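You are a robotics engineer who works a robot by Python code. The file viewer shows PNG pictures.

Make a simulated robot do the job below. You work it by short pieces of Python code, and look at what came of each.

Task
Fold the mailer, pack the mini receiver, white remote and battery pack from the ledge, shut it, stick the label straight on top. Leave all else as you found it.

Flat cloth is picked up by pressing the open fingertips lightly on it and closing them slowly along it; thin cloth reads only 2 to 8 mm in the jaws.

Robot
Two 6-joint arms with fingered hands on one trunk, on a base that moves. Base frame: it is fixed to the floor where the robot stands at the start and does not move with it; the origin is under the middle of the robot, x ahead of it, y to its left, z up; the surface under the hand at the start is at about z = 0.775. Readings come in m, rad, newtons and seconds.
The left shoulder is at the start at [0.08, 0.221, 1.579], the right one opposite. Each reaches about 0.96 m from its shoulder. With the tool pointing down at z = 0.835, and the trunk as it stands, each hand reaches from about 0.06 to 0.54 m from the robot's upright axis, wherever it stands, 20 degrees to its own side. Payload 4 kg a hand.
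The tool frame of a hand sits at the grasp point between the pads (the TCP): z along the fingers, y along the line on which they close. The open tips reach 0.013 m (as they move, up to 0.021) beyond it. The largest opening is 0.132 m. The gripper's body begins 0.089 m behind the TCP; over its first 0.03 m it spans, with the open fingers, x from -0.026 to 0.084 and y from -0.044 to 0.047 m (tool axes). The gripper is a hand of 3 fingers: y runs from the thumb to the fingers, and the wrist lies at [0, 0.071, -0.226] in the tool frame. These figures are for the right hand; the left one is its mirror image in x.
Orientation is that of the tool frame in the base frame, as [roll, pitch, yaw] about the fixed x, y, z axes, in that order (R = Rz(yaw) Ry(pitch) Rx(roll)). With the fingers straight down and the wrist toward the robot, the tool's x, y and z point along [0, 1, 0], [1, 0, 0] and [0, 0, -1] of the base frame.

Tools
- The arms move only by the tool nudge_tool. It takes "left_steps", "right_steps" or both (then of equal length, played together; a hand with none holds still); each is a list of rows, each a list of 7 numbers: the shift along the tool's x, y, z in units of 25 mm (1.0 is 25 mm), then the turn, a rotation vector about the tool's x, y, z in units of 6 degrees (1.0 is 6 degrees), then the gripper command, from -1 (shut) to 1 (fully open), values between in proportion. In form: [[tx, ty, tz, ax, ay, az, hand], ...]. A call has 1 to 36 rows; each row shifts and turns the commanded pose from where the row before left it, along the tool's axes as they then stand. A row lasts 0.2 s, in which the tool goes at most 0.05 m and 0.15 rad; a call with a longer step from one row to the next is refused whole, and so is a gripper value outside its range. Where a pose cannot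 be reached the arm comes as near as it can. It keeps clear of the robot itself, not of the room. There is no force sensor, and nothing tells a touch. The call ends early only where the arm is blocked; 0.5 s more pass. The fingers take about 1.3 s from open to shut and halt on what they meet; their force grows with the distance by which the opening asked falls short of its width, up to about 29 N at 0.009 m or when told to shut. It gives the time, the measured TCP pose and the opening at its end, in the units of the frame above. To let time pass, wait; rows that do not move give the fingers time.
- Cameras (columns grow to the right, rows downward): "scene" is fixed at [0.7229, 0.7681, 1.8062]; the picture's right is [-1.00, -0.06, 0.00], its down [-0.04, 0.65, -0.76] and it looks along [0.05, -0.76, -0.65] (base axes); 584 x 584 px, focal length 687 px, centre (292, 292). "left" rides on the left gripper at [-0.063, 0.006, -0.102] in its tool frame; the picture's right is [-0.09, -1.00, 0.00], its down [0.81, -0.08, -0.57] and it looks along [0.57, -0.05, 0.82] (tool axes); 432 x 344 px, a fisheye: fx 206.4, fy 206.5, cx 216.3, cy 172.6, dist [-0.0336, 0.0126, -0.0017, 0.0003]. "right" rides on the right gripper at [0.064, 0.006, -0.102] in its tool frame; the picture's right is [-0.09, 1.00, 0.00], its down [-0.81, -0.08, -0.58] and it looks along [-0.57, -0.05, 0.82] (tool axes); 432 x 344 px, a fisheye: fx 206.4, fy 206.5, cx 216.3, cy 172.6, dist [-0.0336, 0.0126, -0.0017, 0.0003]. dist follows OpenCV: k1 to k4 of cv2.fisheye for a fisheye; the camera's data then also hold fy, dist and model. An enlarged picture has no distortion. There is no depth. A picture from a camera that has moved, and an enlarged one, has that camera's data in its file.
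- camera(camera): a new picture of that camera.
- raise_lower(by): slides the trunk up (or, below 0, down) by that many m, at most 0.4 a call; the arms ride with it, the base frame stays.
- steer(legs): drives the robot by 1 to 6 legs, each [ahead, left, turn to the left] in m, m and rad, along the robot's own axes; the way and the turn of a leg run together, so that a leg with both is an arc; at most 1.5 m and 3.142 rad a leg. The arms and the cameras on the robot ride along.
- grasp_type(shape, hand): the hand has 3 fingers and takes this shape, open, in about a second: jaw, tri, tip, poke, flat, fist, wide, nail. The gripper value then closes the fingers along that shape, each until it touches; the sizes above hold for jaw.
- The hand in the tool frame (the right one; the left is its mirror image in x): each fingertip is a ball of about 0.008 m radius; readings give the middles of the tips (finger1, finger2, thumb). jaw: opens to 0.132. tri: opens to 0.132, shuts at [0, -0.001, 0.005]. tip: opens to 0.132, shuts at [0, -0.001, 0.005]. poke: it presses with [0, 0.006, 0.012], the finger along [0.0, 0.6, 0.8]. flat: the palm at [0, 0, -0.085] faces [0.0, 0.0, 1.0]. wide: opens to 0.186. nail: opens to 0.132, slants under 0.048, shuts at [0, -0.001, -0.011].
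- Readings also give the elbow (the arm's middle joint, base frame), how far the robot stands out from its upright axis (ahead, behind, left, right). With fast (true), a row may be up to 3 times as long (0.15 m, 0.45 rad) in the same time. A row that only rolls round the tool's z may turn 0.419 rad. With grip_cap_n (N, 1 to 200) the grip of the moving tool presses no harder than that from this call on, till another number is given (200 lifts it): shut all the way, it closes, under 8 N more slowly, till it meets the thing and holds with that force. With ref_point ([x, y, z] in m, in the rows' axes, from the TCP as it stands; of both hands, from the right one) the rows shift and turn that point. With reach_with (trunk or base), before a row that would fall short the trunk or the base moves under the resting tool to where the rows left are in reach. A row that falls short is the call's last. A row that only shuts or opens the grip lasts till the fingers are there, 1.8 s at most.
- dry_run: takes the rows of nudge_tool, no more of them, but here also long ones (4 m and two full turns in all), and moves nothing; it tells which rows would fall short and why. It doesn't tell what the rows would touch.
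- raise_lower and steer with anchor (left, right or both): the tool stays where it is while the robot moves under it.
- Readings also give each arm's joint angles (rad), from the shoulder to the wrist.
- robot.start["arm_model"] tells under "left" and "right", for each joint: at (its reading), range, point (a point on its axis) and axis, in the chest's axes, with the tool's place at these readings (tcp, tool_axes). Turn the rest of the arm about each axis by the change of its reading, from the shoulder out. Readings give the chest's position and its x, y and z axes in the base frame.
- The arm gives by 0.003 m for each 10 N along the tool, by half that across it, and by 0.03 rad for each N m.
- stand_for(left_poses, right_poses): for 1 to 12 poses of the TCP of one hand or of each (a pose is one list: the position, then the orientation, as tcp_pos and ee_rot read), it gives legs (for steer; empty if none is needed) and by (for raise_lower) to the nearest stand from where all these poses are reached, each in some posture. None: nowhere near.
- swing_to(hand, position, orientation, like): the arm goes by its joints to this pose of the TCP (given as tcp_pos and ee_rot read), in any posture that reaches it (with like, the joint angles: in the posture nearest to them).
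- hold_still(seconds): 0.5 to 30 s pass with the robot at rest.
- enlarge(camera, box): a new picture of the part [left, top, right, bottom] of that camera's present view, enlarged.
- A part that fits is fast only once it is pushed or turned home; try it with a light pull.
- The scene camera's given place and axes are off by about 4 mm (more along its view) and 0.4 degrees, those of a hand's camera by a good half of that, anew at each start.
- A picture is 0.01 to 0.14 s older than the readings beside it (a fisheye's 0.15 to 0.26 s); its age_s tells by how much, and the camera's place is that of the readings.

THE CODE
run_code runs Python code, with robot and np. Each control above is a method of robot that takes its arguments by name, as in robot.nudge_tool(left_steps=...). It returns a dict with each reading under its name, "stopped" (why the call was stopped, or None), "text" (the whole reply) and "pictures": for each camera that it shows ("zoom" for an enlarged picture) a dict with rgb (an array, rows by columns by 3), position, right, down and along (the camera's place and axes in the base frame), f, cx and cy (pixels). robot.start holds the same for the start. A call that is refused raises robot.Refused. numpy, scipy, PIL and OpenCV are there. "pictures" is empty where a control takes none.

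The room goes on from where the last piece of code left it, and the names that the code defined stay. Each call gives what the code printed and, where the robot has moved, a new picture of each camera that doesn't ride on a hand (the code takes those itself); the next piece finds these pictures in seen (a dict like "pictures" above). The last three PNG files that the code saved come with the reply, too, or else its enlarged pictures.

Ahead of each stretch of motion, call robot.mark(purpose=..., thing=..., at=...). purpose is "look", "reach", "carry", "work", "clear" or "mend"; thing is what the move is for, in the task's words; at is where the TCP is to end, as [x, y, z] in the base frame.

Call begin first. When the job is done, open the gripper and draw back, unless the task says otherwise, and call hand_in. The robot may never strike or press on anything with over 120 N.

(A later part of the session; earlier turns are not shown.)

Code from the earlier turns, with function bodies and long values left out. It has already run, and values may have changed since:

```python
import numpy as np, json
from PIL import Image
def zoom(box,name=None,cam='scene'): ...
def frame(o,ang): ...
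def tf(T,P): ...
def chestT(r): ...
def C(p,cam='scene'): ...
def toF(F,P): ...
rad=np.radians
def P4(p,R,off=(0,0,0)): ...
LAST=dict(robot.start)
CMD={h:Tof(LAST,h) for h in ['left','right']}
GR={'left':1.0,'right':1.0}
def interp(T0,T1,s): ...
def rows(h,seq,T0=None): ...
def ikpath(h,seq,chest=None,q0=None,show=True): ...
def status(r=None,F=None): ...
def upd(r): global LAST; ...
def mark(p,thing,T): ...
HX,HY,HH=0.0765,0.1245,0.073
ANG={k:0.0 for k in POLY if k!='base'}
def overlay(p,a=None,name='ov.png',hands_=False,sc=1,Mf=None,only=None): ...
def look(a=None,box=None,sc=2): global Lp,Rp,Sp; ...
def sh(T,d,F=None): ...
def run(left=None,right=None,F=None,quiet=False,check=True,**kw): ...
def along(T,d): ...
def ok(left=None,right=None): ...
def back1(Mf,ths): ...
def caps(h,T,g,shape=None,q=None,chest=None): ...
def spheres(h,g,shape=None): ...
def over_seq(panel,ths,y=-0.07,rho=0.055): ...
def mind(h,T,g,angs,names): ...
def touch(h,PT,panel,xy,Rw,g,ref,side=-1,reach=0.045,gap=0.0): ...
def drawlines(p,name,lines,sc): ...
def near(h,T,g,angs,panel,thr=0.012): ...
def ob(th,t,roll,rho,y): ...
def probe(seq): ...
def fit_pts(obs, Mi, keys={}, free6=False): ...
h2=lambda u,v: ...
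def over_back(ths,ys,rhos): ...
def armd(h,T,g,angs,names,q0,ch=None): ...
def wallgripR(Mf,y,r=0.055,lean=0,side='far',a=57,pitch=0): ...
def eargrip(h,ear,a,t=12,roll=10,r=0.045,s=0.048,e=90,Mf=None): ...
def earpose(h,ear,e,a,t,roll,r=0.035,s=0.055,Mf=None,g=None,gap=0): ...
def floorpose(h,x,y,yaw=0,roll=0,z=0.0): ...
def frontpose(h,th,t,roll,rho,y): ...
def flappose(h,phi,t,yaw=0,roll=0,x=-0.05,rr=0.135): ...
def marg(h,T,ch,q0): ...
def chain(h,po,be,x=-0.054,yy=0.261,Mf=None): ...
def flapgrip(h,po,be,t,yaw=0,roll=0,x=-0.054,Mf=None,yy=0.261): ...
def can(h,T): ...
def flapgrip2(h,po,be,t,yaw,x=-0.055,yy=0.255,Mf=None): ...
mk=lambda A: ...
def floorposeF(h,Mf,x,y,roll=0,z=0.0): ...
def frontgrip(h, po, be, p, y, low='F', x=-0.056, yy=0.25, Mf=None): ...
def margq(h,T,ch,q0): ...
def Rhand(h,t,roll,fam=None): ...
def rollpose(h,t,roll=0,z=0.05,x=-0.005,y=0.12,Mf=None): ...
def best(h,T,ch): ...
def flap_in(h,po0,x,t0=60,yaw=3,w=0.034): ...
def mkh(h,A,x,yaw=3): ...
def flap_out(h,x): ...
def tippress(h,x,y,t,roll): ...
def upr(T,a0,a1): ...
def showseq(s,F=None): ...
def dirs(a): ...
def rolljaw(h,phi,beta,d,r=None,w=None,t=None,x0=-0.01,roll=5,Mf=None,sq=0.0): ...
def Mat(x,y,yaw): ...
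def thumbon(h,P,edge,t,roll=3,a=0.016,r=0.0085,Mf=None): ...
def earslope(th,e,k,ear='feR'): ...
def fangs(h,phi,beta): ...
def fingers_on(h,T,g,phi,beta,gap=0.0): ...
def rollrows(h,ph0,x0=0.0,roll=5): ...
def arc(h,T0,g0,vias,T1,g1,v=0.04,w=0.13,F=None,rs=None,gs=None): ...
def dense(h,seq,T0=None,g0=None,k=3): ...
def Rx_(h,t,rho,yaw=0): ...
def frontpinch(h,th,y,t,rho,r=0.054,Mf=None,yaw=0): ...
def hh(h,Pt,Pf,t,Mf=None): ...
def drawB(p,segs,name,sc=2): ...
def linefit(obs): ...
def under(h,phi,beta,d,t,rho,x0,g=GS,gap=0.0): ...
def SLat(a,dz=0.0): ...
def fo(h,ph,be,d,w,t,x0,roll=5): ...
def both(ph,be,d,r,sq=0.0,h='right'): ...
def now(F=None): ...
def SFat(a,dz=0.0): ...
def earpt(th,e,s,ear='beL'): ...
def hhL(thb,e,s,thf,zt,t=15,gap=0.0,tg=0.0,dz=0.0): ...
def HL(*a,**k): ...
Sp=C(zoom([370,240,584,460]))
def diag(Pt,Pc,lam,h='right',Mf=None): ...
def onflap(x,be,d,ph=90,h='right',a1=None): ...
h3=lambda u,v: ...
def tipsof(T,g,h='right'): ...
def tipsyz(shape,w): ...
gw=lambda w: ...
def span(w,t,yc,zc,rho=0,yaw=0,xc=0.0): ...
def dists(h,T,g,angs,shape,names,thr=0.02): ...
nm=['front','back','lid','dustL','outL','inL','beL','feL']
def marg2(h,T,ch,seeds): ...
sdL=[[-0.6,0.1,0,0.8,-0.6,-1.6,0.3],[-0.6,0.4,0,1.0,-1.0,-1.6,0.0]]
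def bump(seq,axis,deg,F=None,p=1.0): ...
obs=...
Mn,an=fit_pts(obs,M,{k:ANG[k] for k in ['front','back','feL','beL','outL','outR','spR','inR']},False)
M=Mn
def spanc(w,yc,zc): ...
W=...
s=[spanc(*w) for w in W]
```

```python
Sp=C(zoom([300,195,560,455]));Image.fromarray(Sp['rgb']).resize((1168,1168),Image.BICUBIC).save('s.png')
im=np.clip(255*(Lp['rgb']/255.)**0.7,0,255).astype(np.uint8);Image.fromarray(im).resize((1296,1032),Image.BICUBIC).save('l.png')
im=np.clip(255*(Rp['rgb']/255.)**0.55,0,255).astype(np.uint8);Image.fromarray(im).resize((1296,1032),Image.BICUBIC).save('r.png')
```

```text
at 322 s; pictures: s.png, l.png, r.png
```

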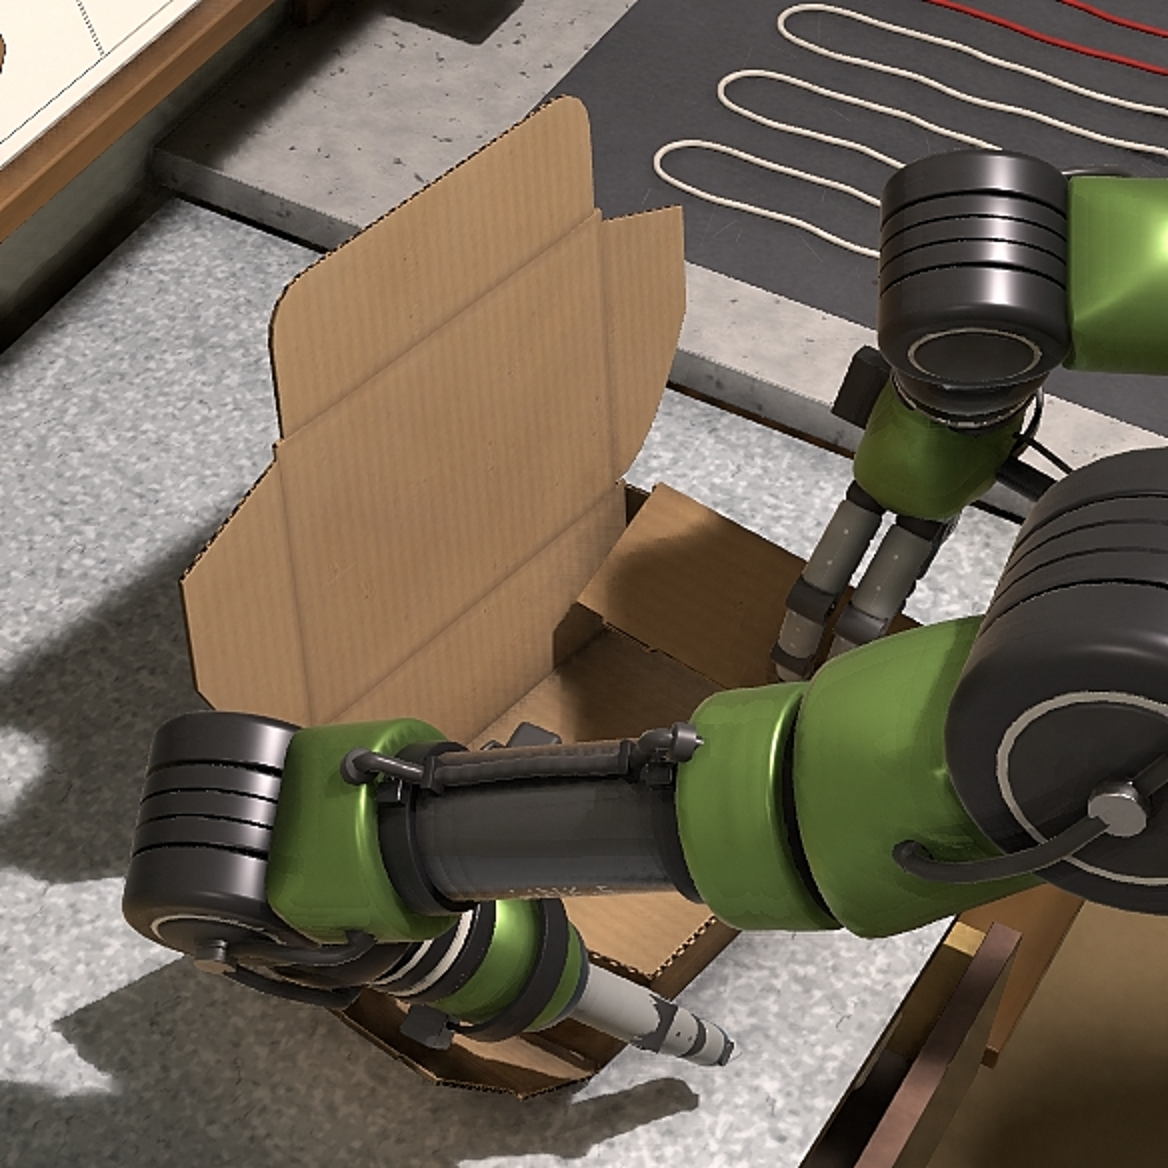

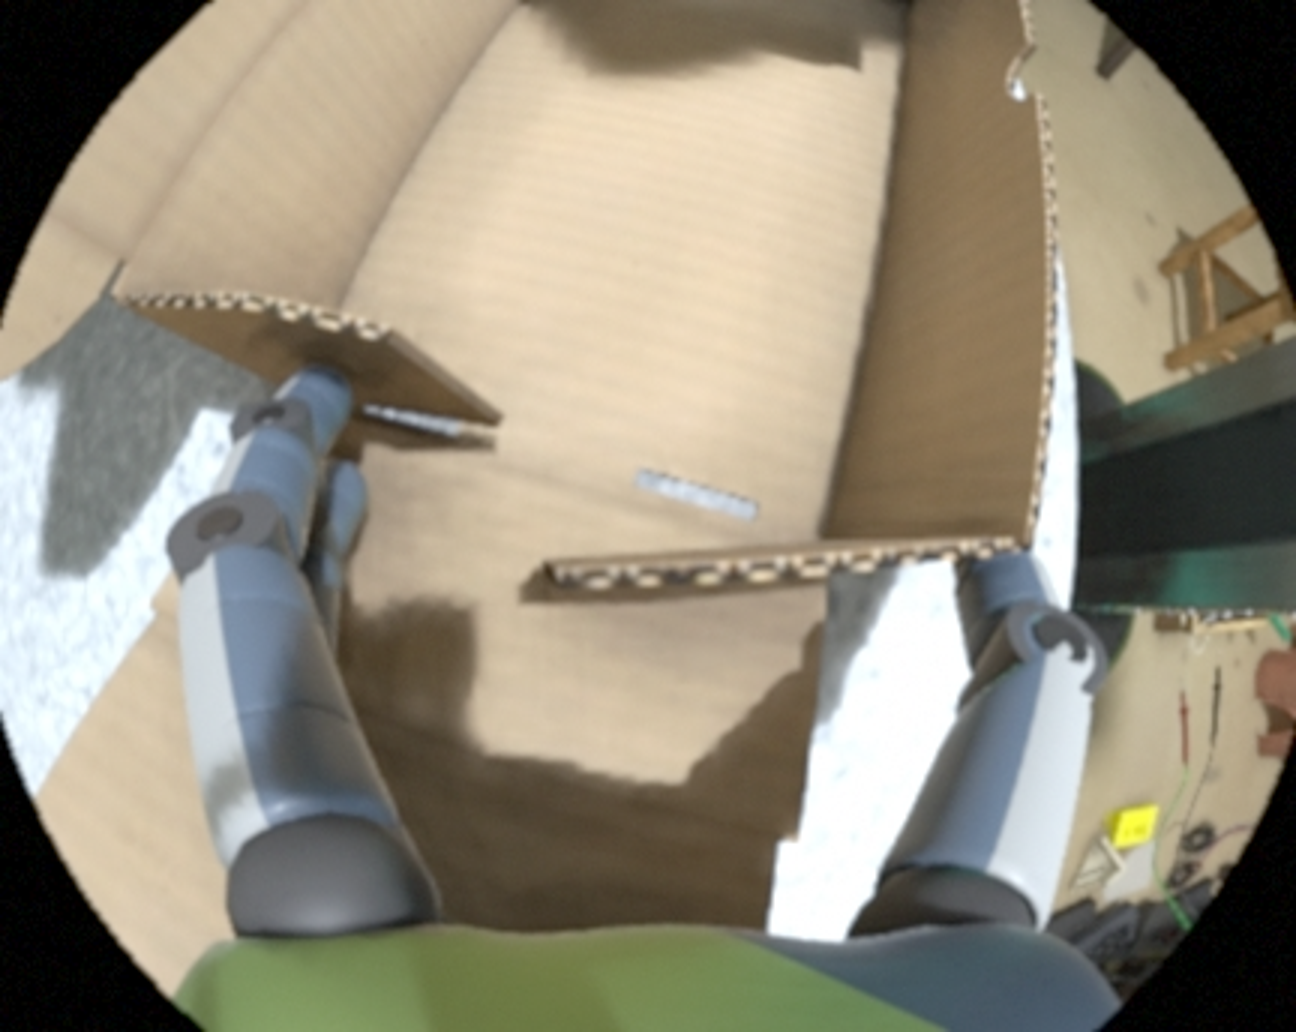

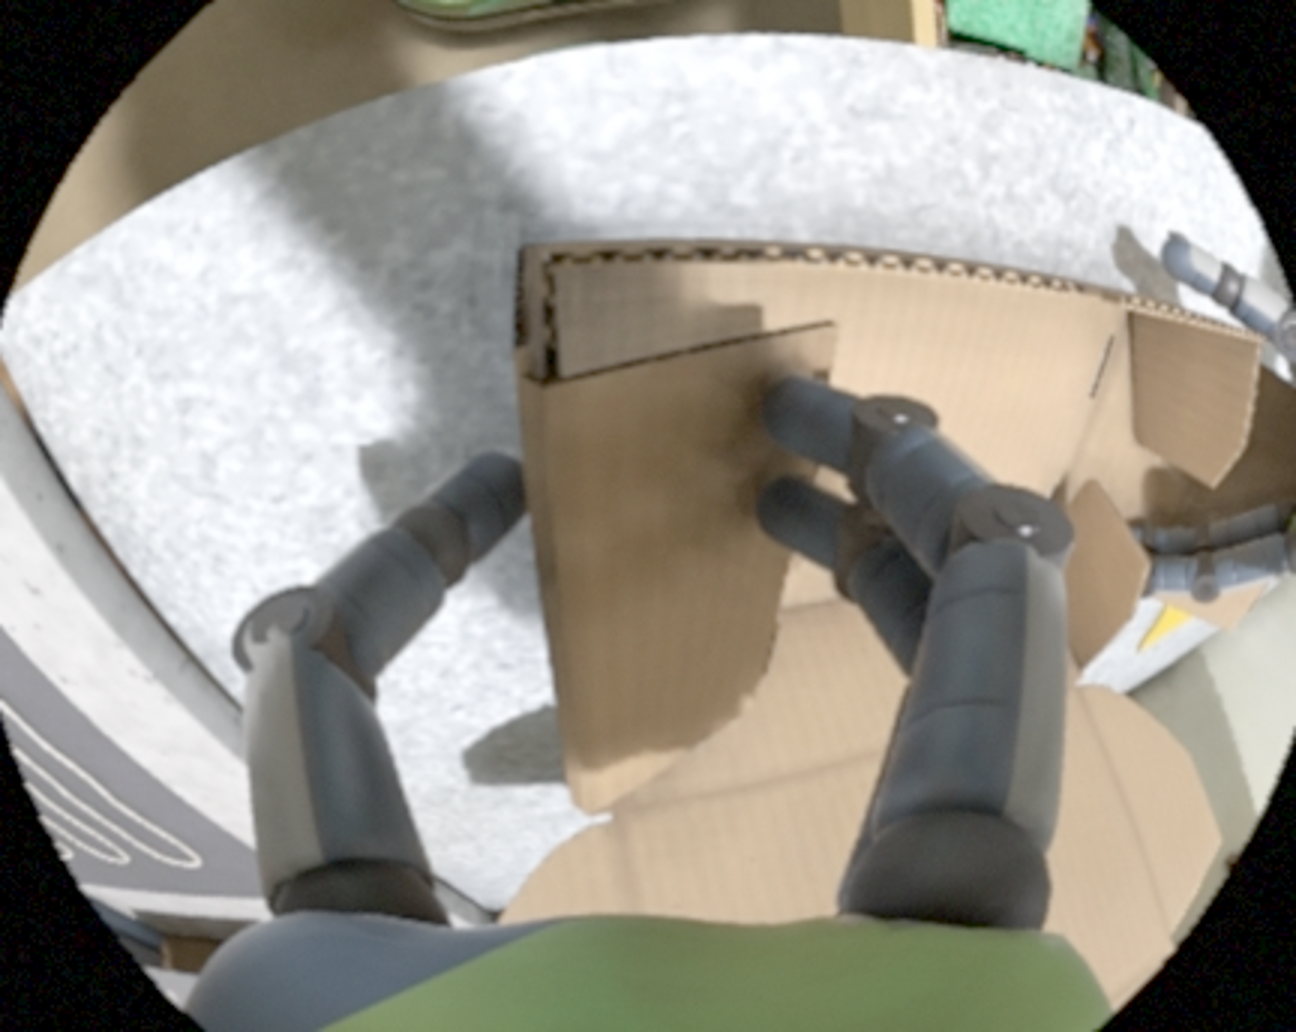

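```python
obs=[(Sp,'dustL',(0.27,0.1765),h2(183,581)),(Sp,'dustR',(0.27,-0.1765),h2(682,207)),(Sp,'lid',(0.2985,0.1125),h2(275,447)),(Sp,'lid',(0.2985,-0.1125),h2(598,211)),
 (Sp,'feL',(-0.1475,0.1215),h2(652,976)),(Sp,'inL',(-0.072,0.275),h2(437,1080)),(Sp,'outL',(-0.0775,0.198),h2(522,1096)),
 (Sp,'inR',(0.072,-0.275),h2(577,601)),(Sp,'inR',(0.0745,-0.2045),h2(659,484)),(Sp,'back',(0.1475,-0.1215),h2(622,481)),
 (Lp,'beL',(0.1475,0.1215,0),h3(117,297)),(Lp,'feL',(-0.1475,0.1215,0),h3(1028,545)),(Lp,'beL',(0.084,0.1935,0),h3(500,418)),(Lp,'beL',(0.132,0.1935,0),h3(390,331)),
 (Lp,'feL',(-0.132,0.1935,0),h3(555,578)),(Lp,'outL',(-0.0775,0.198),h3(797,838)),
 (Rp,'front',(-0.1495,-0.1215,0),h3(550,258)),(Rp,'inR',(-0.0745,-0.2045),h3(545,383)),(Rp,'inR',(-0.072,-0.275),h3(833,323)),(Rp,'outR',(-0.0775,-0.198),h3(518,350)),(Rp,'base',(-0.0775,-0.1245),h3(526,248))]
Mi=M@frame([0.02,-0.01],-10);Mi[2,3]=M[2,3]
Mn,an=fit_pts(obs,Mi,dict(front=78,back=78,feL=70,beL=100,outL=34,outR=88,spR=38,inR=75),False)
M=Mn;ANG.update(an)
status(F=M)
overlay(dict(Lp,rgb=np.clip(255*(Lp['rgb']/255.)**0.7,0,255).astype(np.uint8)),ANG,'l.png',sc=2)
overlay(dict(Rp,rgb=np.clip(255*(Rp['rgb']/255.)**0.55,0,255).astype(np.uint8)),ANG,'r.png',sc=2)
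overlay(Sp,ANG,'s.png',sc=2)
```

```text
res [[0.1, 1.4], [-0.5, -0.6], [1.5, 1.0], [0.2, 0.1], [-55.3, 80.8], [-0.3, 139.8], [2.1, 59.9], [-5.4, -1.1], [-4.8, 0.2], [0.0, 0.3], [-0.8, 0.1], [-106.1, -3.7], [-4.2, -0.7], [-5.8, -0.1], [110.3, 0.2], [-20.2, -62.1], [-9.6, -0.0], [-3.5, -2.7], [-0.0, -2.1], [0.5, -0.3], [-5.3, -0.1]] (array([-0.0334, -0.142 , -0.0005]), np.float64(-9.16)) [0. 0. 0.] {'front': np.float64(254.0), 'back': np.float64(78.6), 'feL': np.float64(92.1), 'beL': np.float64(92.3), 'outL': np.float64(-62.0), 'outR': np.float64(89.9), 'spR': np.float64(39.2), 'inR': np.float64(74.1)}
left tcp [-0.0351  0.1254  0.038 ] meas-cmd(mm) [ 0.  -2.2  0.1] ang 0.19 w 0.1268 tips [[0.0405, 0.1277, 0.045], [0.0356, 0.1459, 0.0294], [-0.1074, 0.1076, 0.033]]
right tcp [-0.047  -0.1012  0.0673] meas-cmd(mm) [-0.9 -1.2  1.4] ang 0.20 w 0.0482 tips [[-0.0628, -0.0676, 0.068], [-0.0384, -0.0677, 0.0696], [-0.0438, -0.1302, 0.0572]]
stopped None clock 321.8
at 322 s; pictures: l.png, r.png, s.png
```

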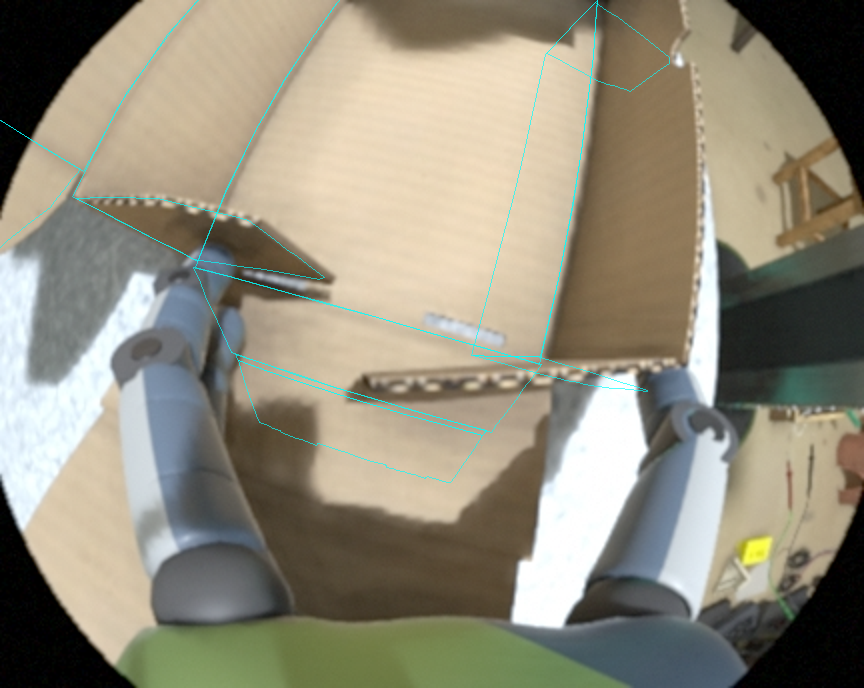

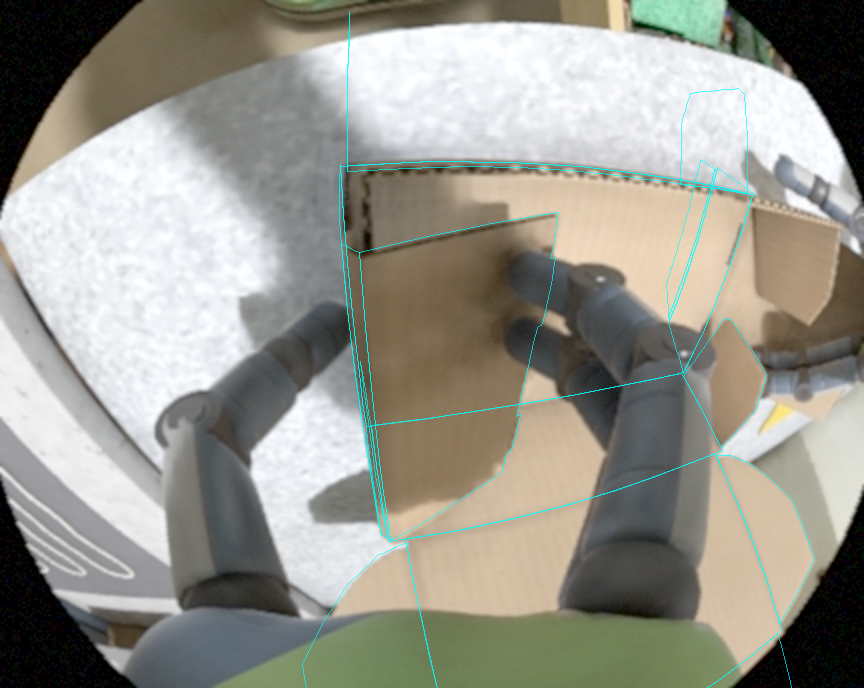

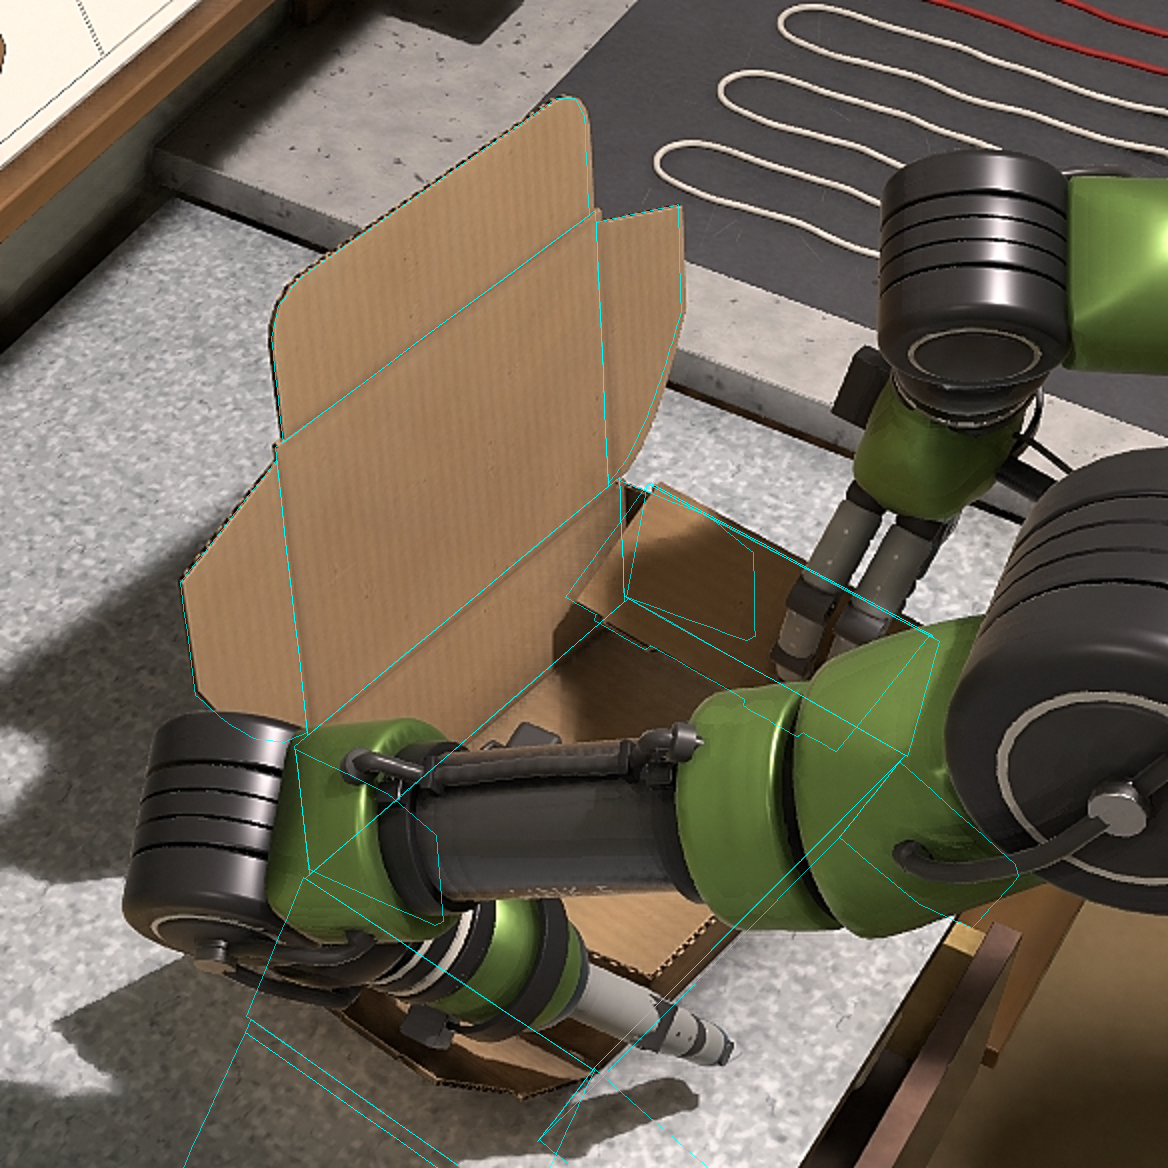

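```python
Mn,an=fit_pts(obs,M,dict(front=78,back=78,feL=70,beL=95,outL=34,outR=88,spR=38,inR=75),False)
M=Mn;ANG.update(an)
status(F=M)
overlay(dict(Lp,rgb=np.clip(255*(Lp['rgb']/255.)**0.7,0,255).astype(np.uint8)),ANG,'l.png',sc=2)
z1=C(robot.enlarge(camera='right',box=[150,60,250,160])['pictures']['zoom'],'right');z1['rgb']=np.clip(255*(z1['rgb']/255.)**0.5,0,255).astype(np.uint8)
Image.fromarray(z1['rgb']).resize((900,900),Image.BICUBIC).save('a.png');overlay(z1,ANG,'r.png',sc=2)
```

```text
res [[0.2, 4.3], [-1.3, 0.9], [1.7, 3.6], [-0.3, 1.9], [0.1, 1.5], [1.4, 1.2], [0.2, -1.4], [-5.2, -1.0], [-4.7, 0.3], [-1.0, 1.8], [-1.2, 3.9], [-5.1, -0.9], [-2.3, -0.7], [-2.9, -0.1], [-1.2, 0.1], [-1.5, -1.6], [-4.8, -2.6], [-4.2, -2.9], [-0.0, -2.6], [0.5, -0.6], [-3.0, -0.6]] (array([-0.0338, -0.1398, -0.0005]), np.float64(-8.9)) [-0.  0. -0.] {'front': np.float64(77.2), 'back': np.float64(78.9), 'feL': np.float64(70.3), 'beL': np.float64(94.4), 'outL': np.float64(35.3), 'outR': np.float64(88.5), 'spR': np.float64(36.8), 'inR': np.float64(77.7)}
left tcp [-0.0338  0.1233  0.038 ] meas-cmd(mm) [ 0.  -2.2  0.1] ang 0.19 w 0.1268 tips [[0.0418, 0.1253, 0.045], [0.037, 0.1436, 0.0294], [-0.1061, 0.1059, 0.033]]
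right tcp [-0.0467 -0.1032  0.0673] meas-cmd(mm) [-0.9 -1.2  1.4] ang 0.20 w 0.0482 tips [[-0.0623, -0.0695, 0.068], [-0.038, -0.0697, 0.0696], [-0.0437, -0.1322, 0.0572]]
stopped None clock 321.8
at 322 s; pictures: l.png, a.png, r.png
```

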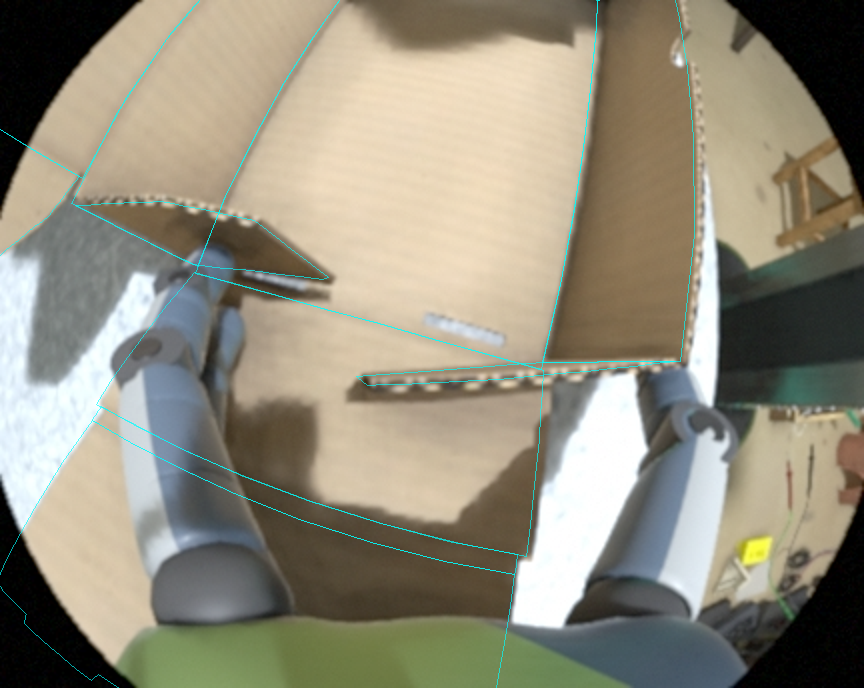

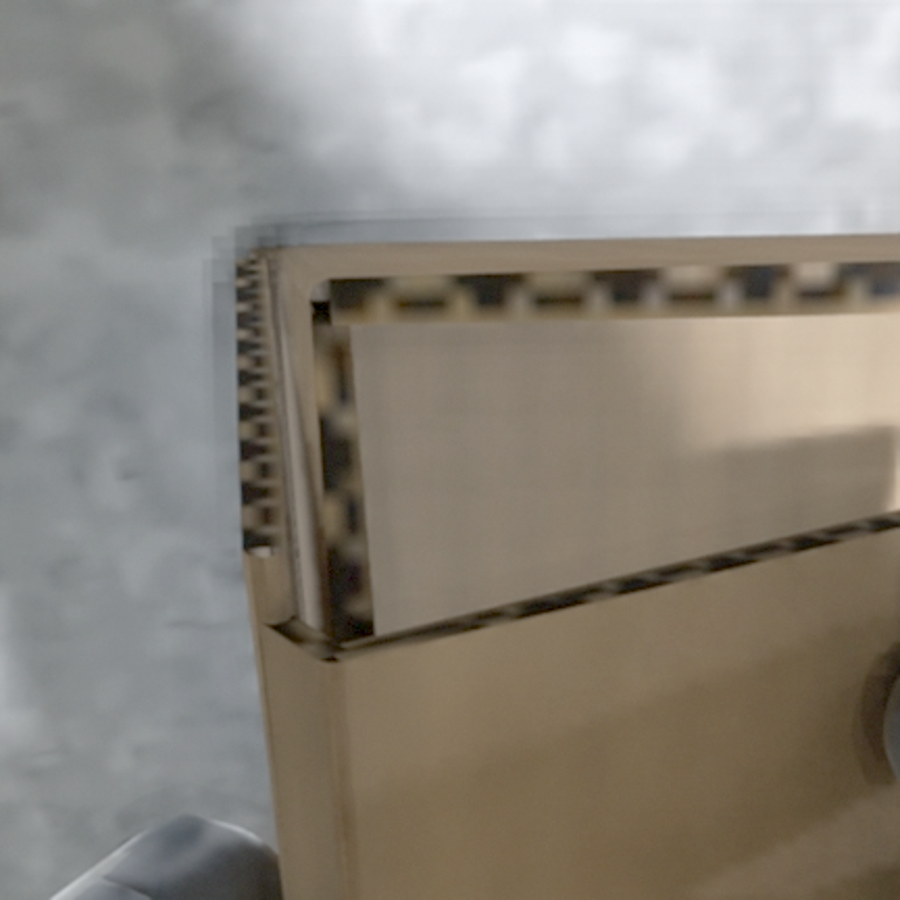

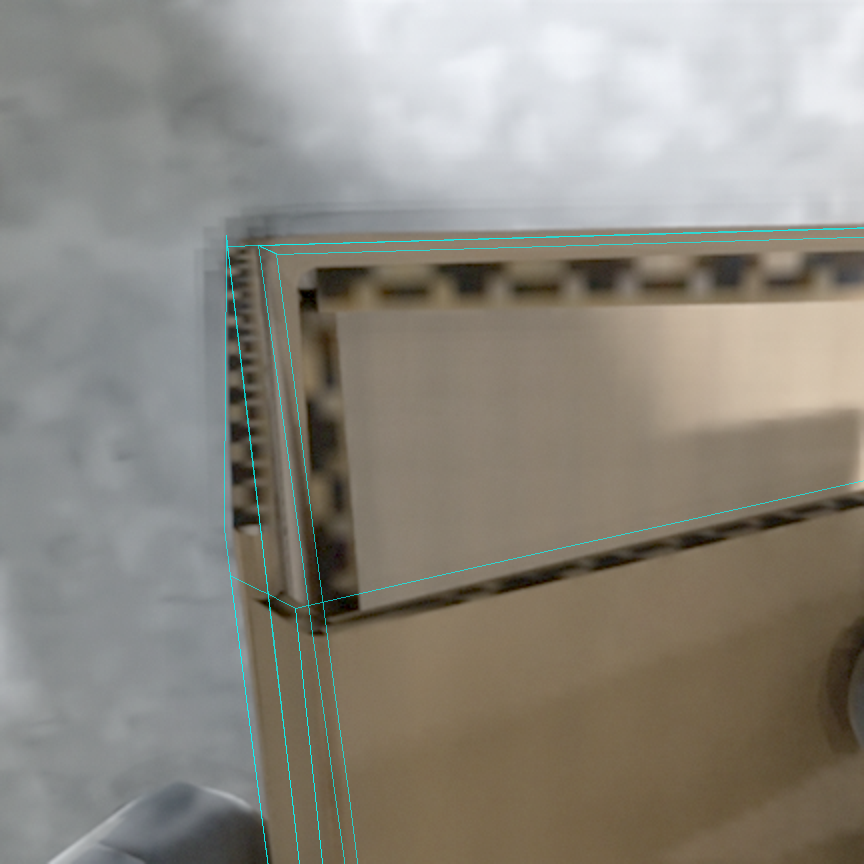

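```python
def edgept(th,s):
    r=0.071-0.003*s/0.0475;a=rad(th);return np.array([HX+r*np.cos(a)-s*np.sin(a),0.1215,r*np.sin(a)+s*np.cos(a)])
def groove(th,w,t=48,rho=7,yaw=6,s=0.034,off=(0,0,0),Mf=None):
    Mf=M if Mf is None else Mf;R=Rx_('left',t,rho,yaw);ft,tt=tipsyz('wide',w);dv=R@np.array([0.024,0,0])
    sg=np.clip((dv[1]-0.011)/0.008,0,1);Pu=edgept(th,s)+[0,-0.0015-0.008*sg,0.008*np.sqrt(1-sg*sg)]+np.array(off)
    return Mf@P4(Pu,R,[-0.012,ft[0],ft[1]]),gw(w)
def tipsW(T,g):
    ft,tt=tipsyz('wide',(g+1)/2*0.186);return toF(M,tf(T,[[-0.012,*ft],[0.012,*ft],[0,*tt]])).round(4).tolist()
ch=chestT(LAST)
for t,rho,yaw in ((48,7,6),(48,9,8),(45,7,6),(45,9,6),(51,9,8)):
    o=[]
    for th,w in ((78.7,0.146),(92,0.146),(92,0.112)):
        T,g=groove(th,w,t,rho,yaw);o.append('%.2f(J%d)'%marg2('left',T,ch,sdL)[:2])
    print(t,rho,yaw,o,tipsW(T,g),dists('left',T,g,dict(ANG,back=92,front=90,beL=90,feL=80),'wide',nm,0.008))
T,g=groove(78.7,0.146);print(tipsW(T,g),dists('left',T,g,dict(ANG,beL=90),'wide',nm,0.012))
```

```text
48 7 6 ['0.18(J6)', '0.15(J6)', '0.19(J6)'] [[0.0401, 0.1148, 0.0737], [0.0406, 0.131, 0.056], [-0.0876, 0.11, 0.0495]] {'ftipB-beL': 1, 'ftipA-beL': 2, 'nailA-beL': 2, 'ttip-front': 3, 'ttip-feL': 5, 'nailB-beL': 6, 't2-front': 6, 't2-feL': 6}
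48 9 8 ['0.18(J6)', '0.17(J6)', '0.19(J6)'] [[0.0401, 0.1147, 0.0736], [0.0406, 0.131, 0.056], [-0.0864, 0.1056, 0.045]] {'ftipB-beL': 1, 'ftipA-beL': 2, 'nailA-beL': 2, 'ttip-front': 2, 't2-front': 5, 't2-feL': 5, 'nailB-beL': 6, 'ttip-feL': 6, 'strap-inL': 6}
45 7 6 ['0.15(J6)', '0.13(J6)', '0.15(J6)'] [[0.0401, 0.1139, 0.0728], [0.0404, 0.131, 0.056], [-0.0877, 0.1095, 0.0491]] {'ftipB-beL': 1, 'ftipA-beL': 2, 'nailA-beL': 2, 'ttip-front': 3, 'nailB-beL': 6, 't2-front': 6, 't2-feL': 6, 'ttip-feL': 6}
45 9 6 ['0.17(J6)', '0.15(J6)', '0.17(J6)'] [[0.0401, 0.1138, 0.0727], [0.041, 0.131, 0.056], [-0.0868, 0.1095, 0.0446]] {'ftipB-beL': 1, 'ftipA-beL': 2, 'nailA-beL': 2, 'ttip-front': 2, 't2-front': 5, 't2-feL': 5, 'ttip-feL': 5, 'nailB-beL': 6}
51 9 8 ['0.22(J6)', '0.19(J6)', '0.23(J6)'] [[0.0401, 0.1156, 0.0743], [0.0409, 0.131, 0.0559], [-0.0863, 0.106, 0.0453]] {'strap-inL': 0, 'ftipB-beL': 1, 'ftipA-beL': 2, 'nailA-beL': 2, 'ttip-front': 2, 'nailB-beL': 5, 't2-front': 5, 't2-feL': 5, 'ttip-feL': 6}
[[0.0567, 0.1148, 0.0803], [0.0571, 0.131, 0.0626], [-0.1044, 0.1056, 0.0512]] {'t2-front': -1, 't2-feL': -1, 'ftipB-beL': 1, 'ttip-front': 1, 'ftipA-beL': 2, 'ttip-feL': 2, 'nailB-beL': 4, 'nailA-beL': 5, 'f2B-beL': 6, 'strap-inL': 10, 'f2A-beL': 12}
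at 322 s; pictures: none, as the robot has not moved
```

```python
bL=np.array([-0.0003,0.002,-0.0012])
def grv(th,w,off=(0,0,0),rho=8,yaw=5):
    T,g=groove(th,w,48,rho,yaw,0.034,off);return sh(T,bL,M),g
print(tipsW(CMD['left'],GR['left']))
Ta_,ga_=grv(78.9,0.153)
W1=interp(CMD['left'],grv(78.9,0.154,(-0.002,0.012,0.004))[0],0.5)
s=[(sh(W1,[0,0.002,0],M),gw(0.156)),(grv(78.9,0.156,(-0.001,0.011,0.005))[0],gw(0.156)),(grv(78.9,0.156,(0,0.003,0.007))[0],gw(0.156)),(grv(78.9,0.156,(0,0,0.004))[0],gw(0.156)),(grv(78.9,0.156)[0],gw(0.156))]
for T,g in s: print(tipsW(T,g),dists('left',T,g,dict(ANG,beL=90),'wide',nm,0.004))
print(np.linalg.norm(np.array(rows('left',s))[:,3:6],axis=1).round(2),GR['left'],s[-1][1])
ikpath('left',s);print(ok(s))
```

```text
[[0.0515, 0.1354, 0.0511], [0.0485, 0.1533, 0.0354], [-0.1197, 0.1089, 0.0352]]
[[0.0535, 0.1343, 0.0673], [0.0525, 0.1514, 0.0505], [-0.1179, 0.1176, 0.0428]] {}
[[0.0551, 0.1278, 0.084], [0.0562, 0.144, 0.0663], [-0.1154, 0.1204, 0.0506]] {'ftipB-beL': 4}
[[0.0561, 0.1198, 0.086], [0.0572, 0.136, 0.0683], [-0.1144, 0.1124, 0.0526]] {'ftipB-beL': 4}
[[0.0561, 0.1168, 0.083], [0.0572, 0.133, 0.0653], [-0.1144, 0.1094, 0.0496]] {'ftipB-beL': 2, 'ftipA-beL': 4}
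[[0.0561, 0.1168, 0.079], [0.0572, 0.133, 0.0613], [-0.1144, 0.1094, 0.0456]] {'ftipB-beL': -1, 'nailB-beL': 3, 'ftipA-beL': 4}
[0.96 0.96 0.   0.   0.  ] 0.6774193548387097 0.6774193548387097
left 5 rows; max err 0.0000 margins [1.71 1.61 0.29 2.38 0.15 2.34] maxstep 0.10 q_end [ 0.13  0.49  0.    0.51  0.48 -1.81 -0.65]
['every row is in reach']
True
at 322 s; pictures: scene
```

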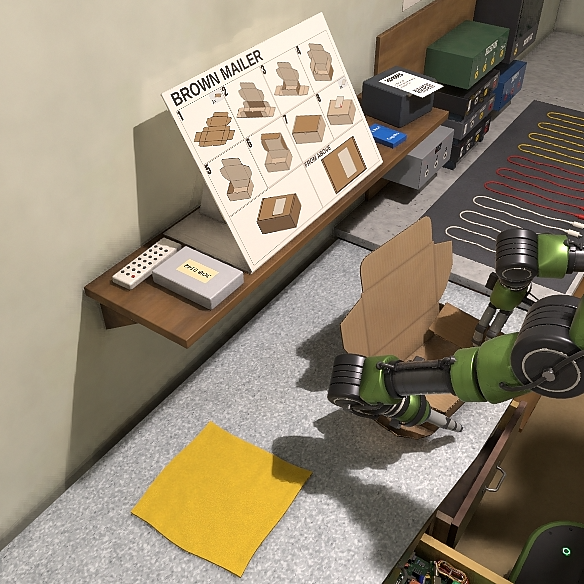

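```python
s2=[s[0],(sh(s[1][0],[0,0.004,0.004],M),s[1][1])]
mark('mend','mailer back ear (left)',s[-1][0])
run(left=s2,F=M,grip_cap_n=15);print(LAST['left_fingertips'])
look(dict(ANG,beL=80),[300,195,560,455])
```

```text
left tcp [-0.0283  0.1288  0.0668] meas-cmd(mm) [ 0.5 -2.   1.1] ang 0.35 w 0.157 tips [[0.0562, 0.1302, 0.0896], [0.0566, 0.1467, 0.0712], [-0.1152, 0.1234, 0.0567]]
right tcp [-0.0464 -0.1031  0.0682] meas-cmd(mm) [-0.5 -1.2  2.3] ang 0.20 w 0.0485 tips [[-0.0611, -0.0718, 0.0687], [-0.0376, -0.0696, 0.0705], [-0.0435, -0.1331, 0.0593]]
stopped None clock 323.1
chest tilt [-0.0022 -0.0004]
[[-0.0123, 0.0867, -0.0024], [0.0124, 0.086, -0.0023], [0.0001, -0.0875, -0.0034]]
at 323 s; pictures: scene, s.png, l.png, r.png
```

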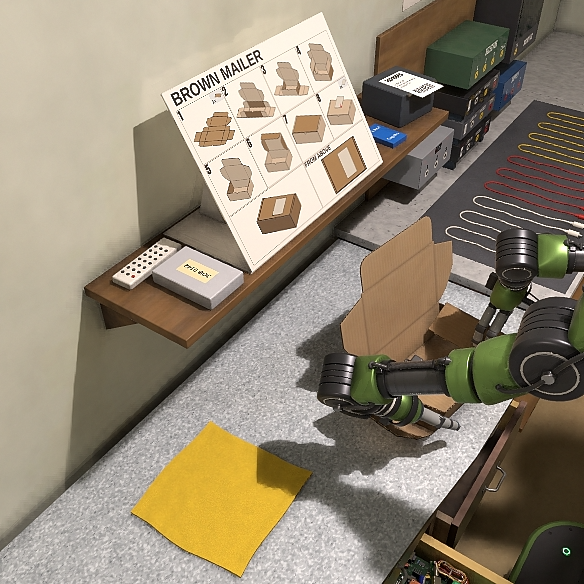

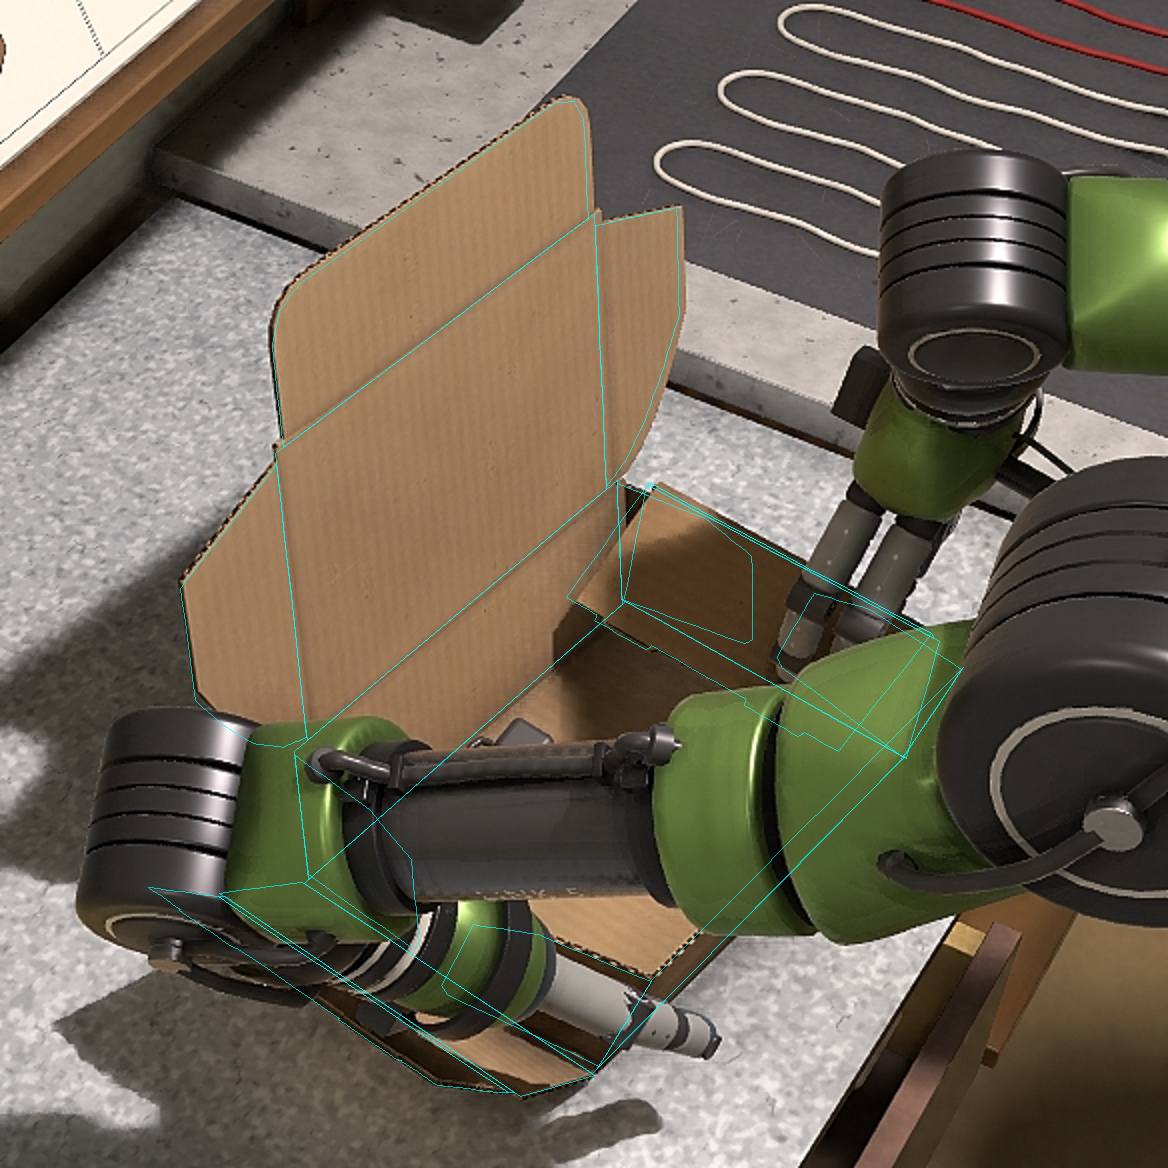

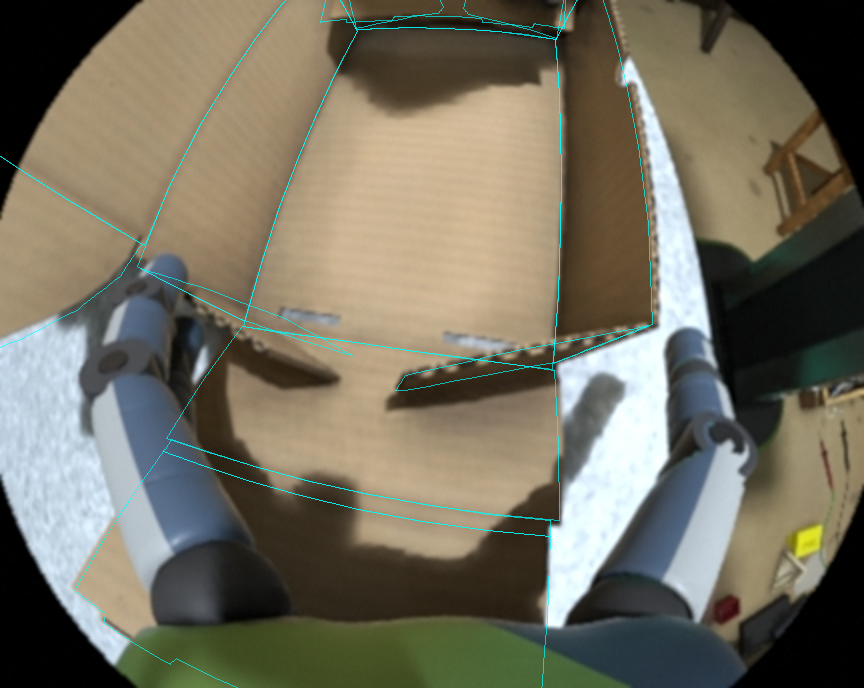

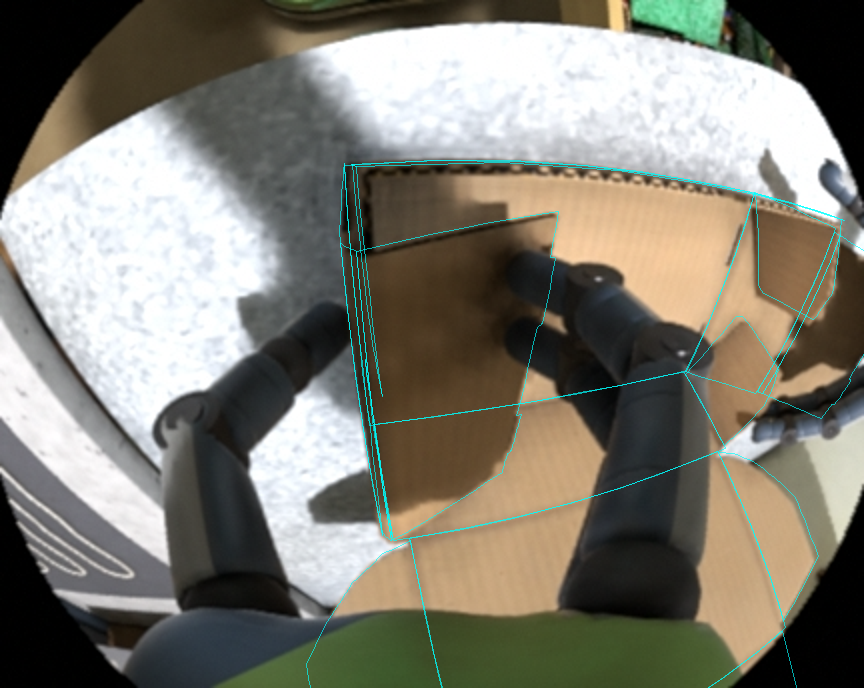

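```python
g156=gw(0.156)
s=[(grv(78.9,0.156,(0,0.003,0.007))[0],g156),(grv(78.9,0.156,(0,-0.0005,0.003))[0],g156),(grv(78.9,0.156,(0,-0.001,-0.001))[0],g156),
   (grv(82,0.156,(0,-0.001,-0.002))[0],g156),(grv(85,0.156,(0,-0.001,-0.002))[0],g156),(grv(88,0.156,(0,-0.001,-0.003))[0],g156),(grv(91,0.156,(0,-0.001,-0.004))[0],g156),(grv(91,0.156,(0,-0.001,-0.006))[0],g156)]
ikpath('left',s)
if ok(s):
    mark('work','mailer back wall',s[-1][0])
    run(left=s,F=M,grip_cap_n=15);print(LAST['left_fingertips'],tipsW(*s[-1]))
    look(dict(ANG,beL=92,back=91),[300,195,560,455])
```

```text
left 8 rows; max err 0.0000 margins [1.73 1.6  0.28 2.38 0.15 2.34] maxstep 0.05 q_end [ 0.14  0.46  0.    0.53  0.47 -1.8  -0.67]
['every row is in reach']
left tcp [-0.0381  0.1129  0.049 ] meas-cmd(mm) [ 4.9 -2.   4.2] ang 1.71 w 0.158 tips [[0.0455, 0.115, 0.0741], [0.0469, 0.1309, 0.0568], [-0.1245, 0.1075, 0.0365]]
right tcp [-0.0466 -0.1034  0.0683] meas-cmd(mm) [-0.8 -1.5  2.4] ang 0.20 w 0.0485 tips [[-0.0614, -0.0722, 0.0688], [-0.0378, -0.07, 0.0706], [-0.0426, -0.1337, 0.0593]]
stopped None clock 325.5
chest tilt [-0.0012 -0.0002]
[[-0.0117, 0.0864, -0.003], [0.0118, 0.0863, -0.003], [0.0001, -0.0875, -0.0034]] [[0.041, 0.1158, 0.0671], [0.0421, 0.132, 0.0495], [-0.1295, 0.1084, 0.0337]]
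at 326 s; pictures: scene, s.png, l.png, r.png
```

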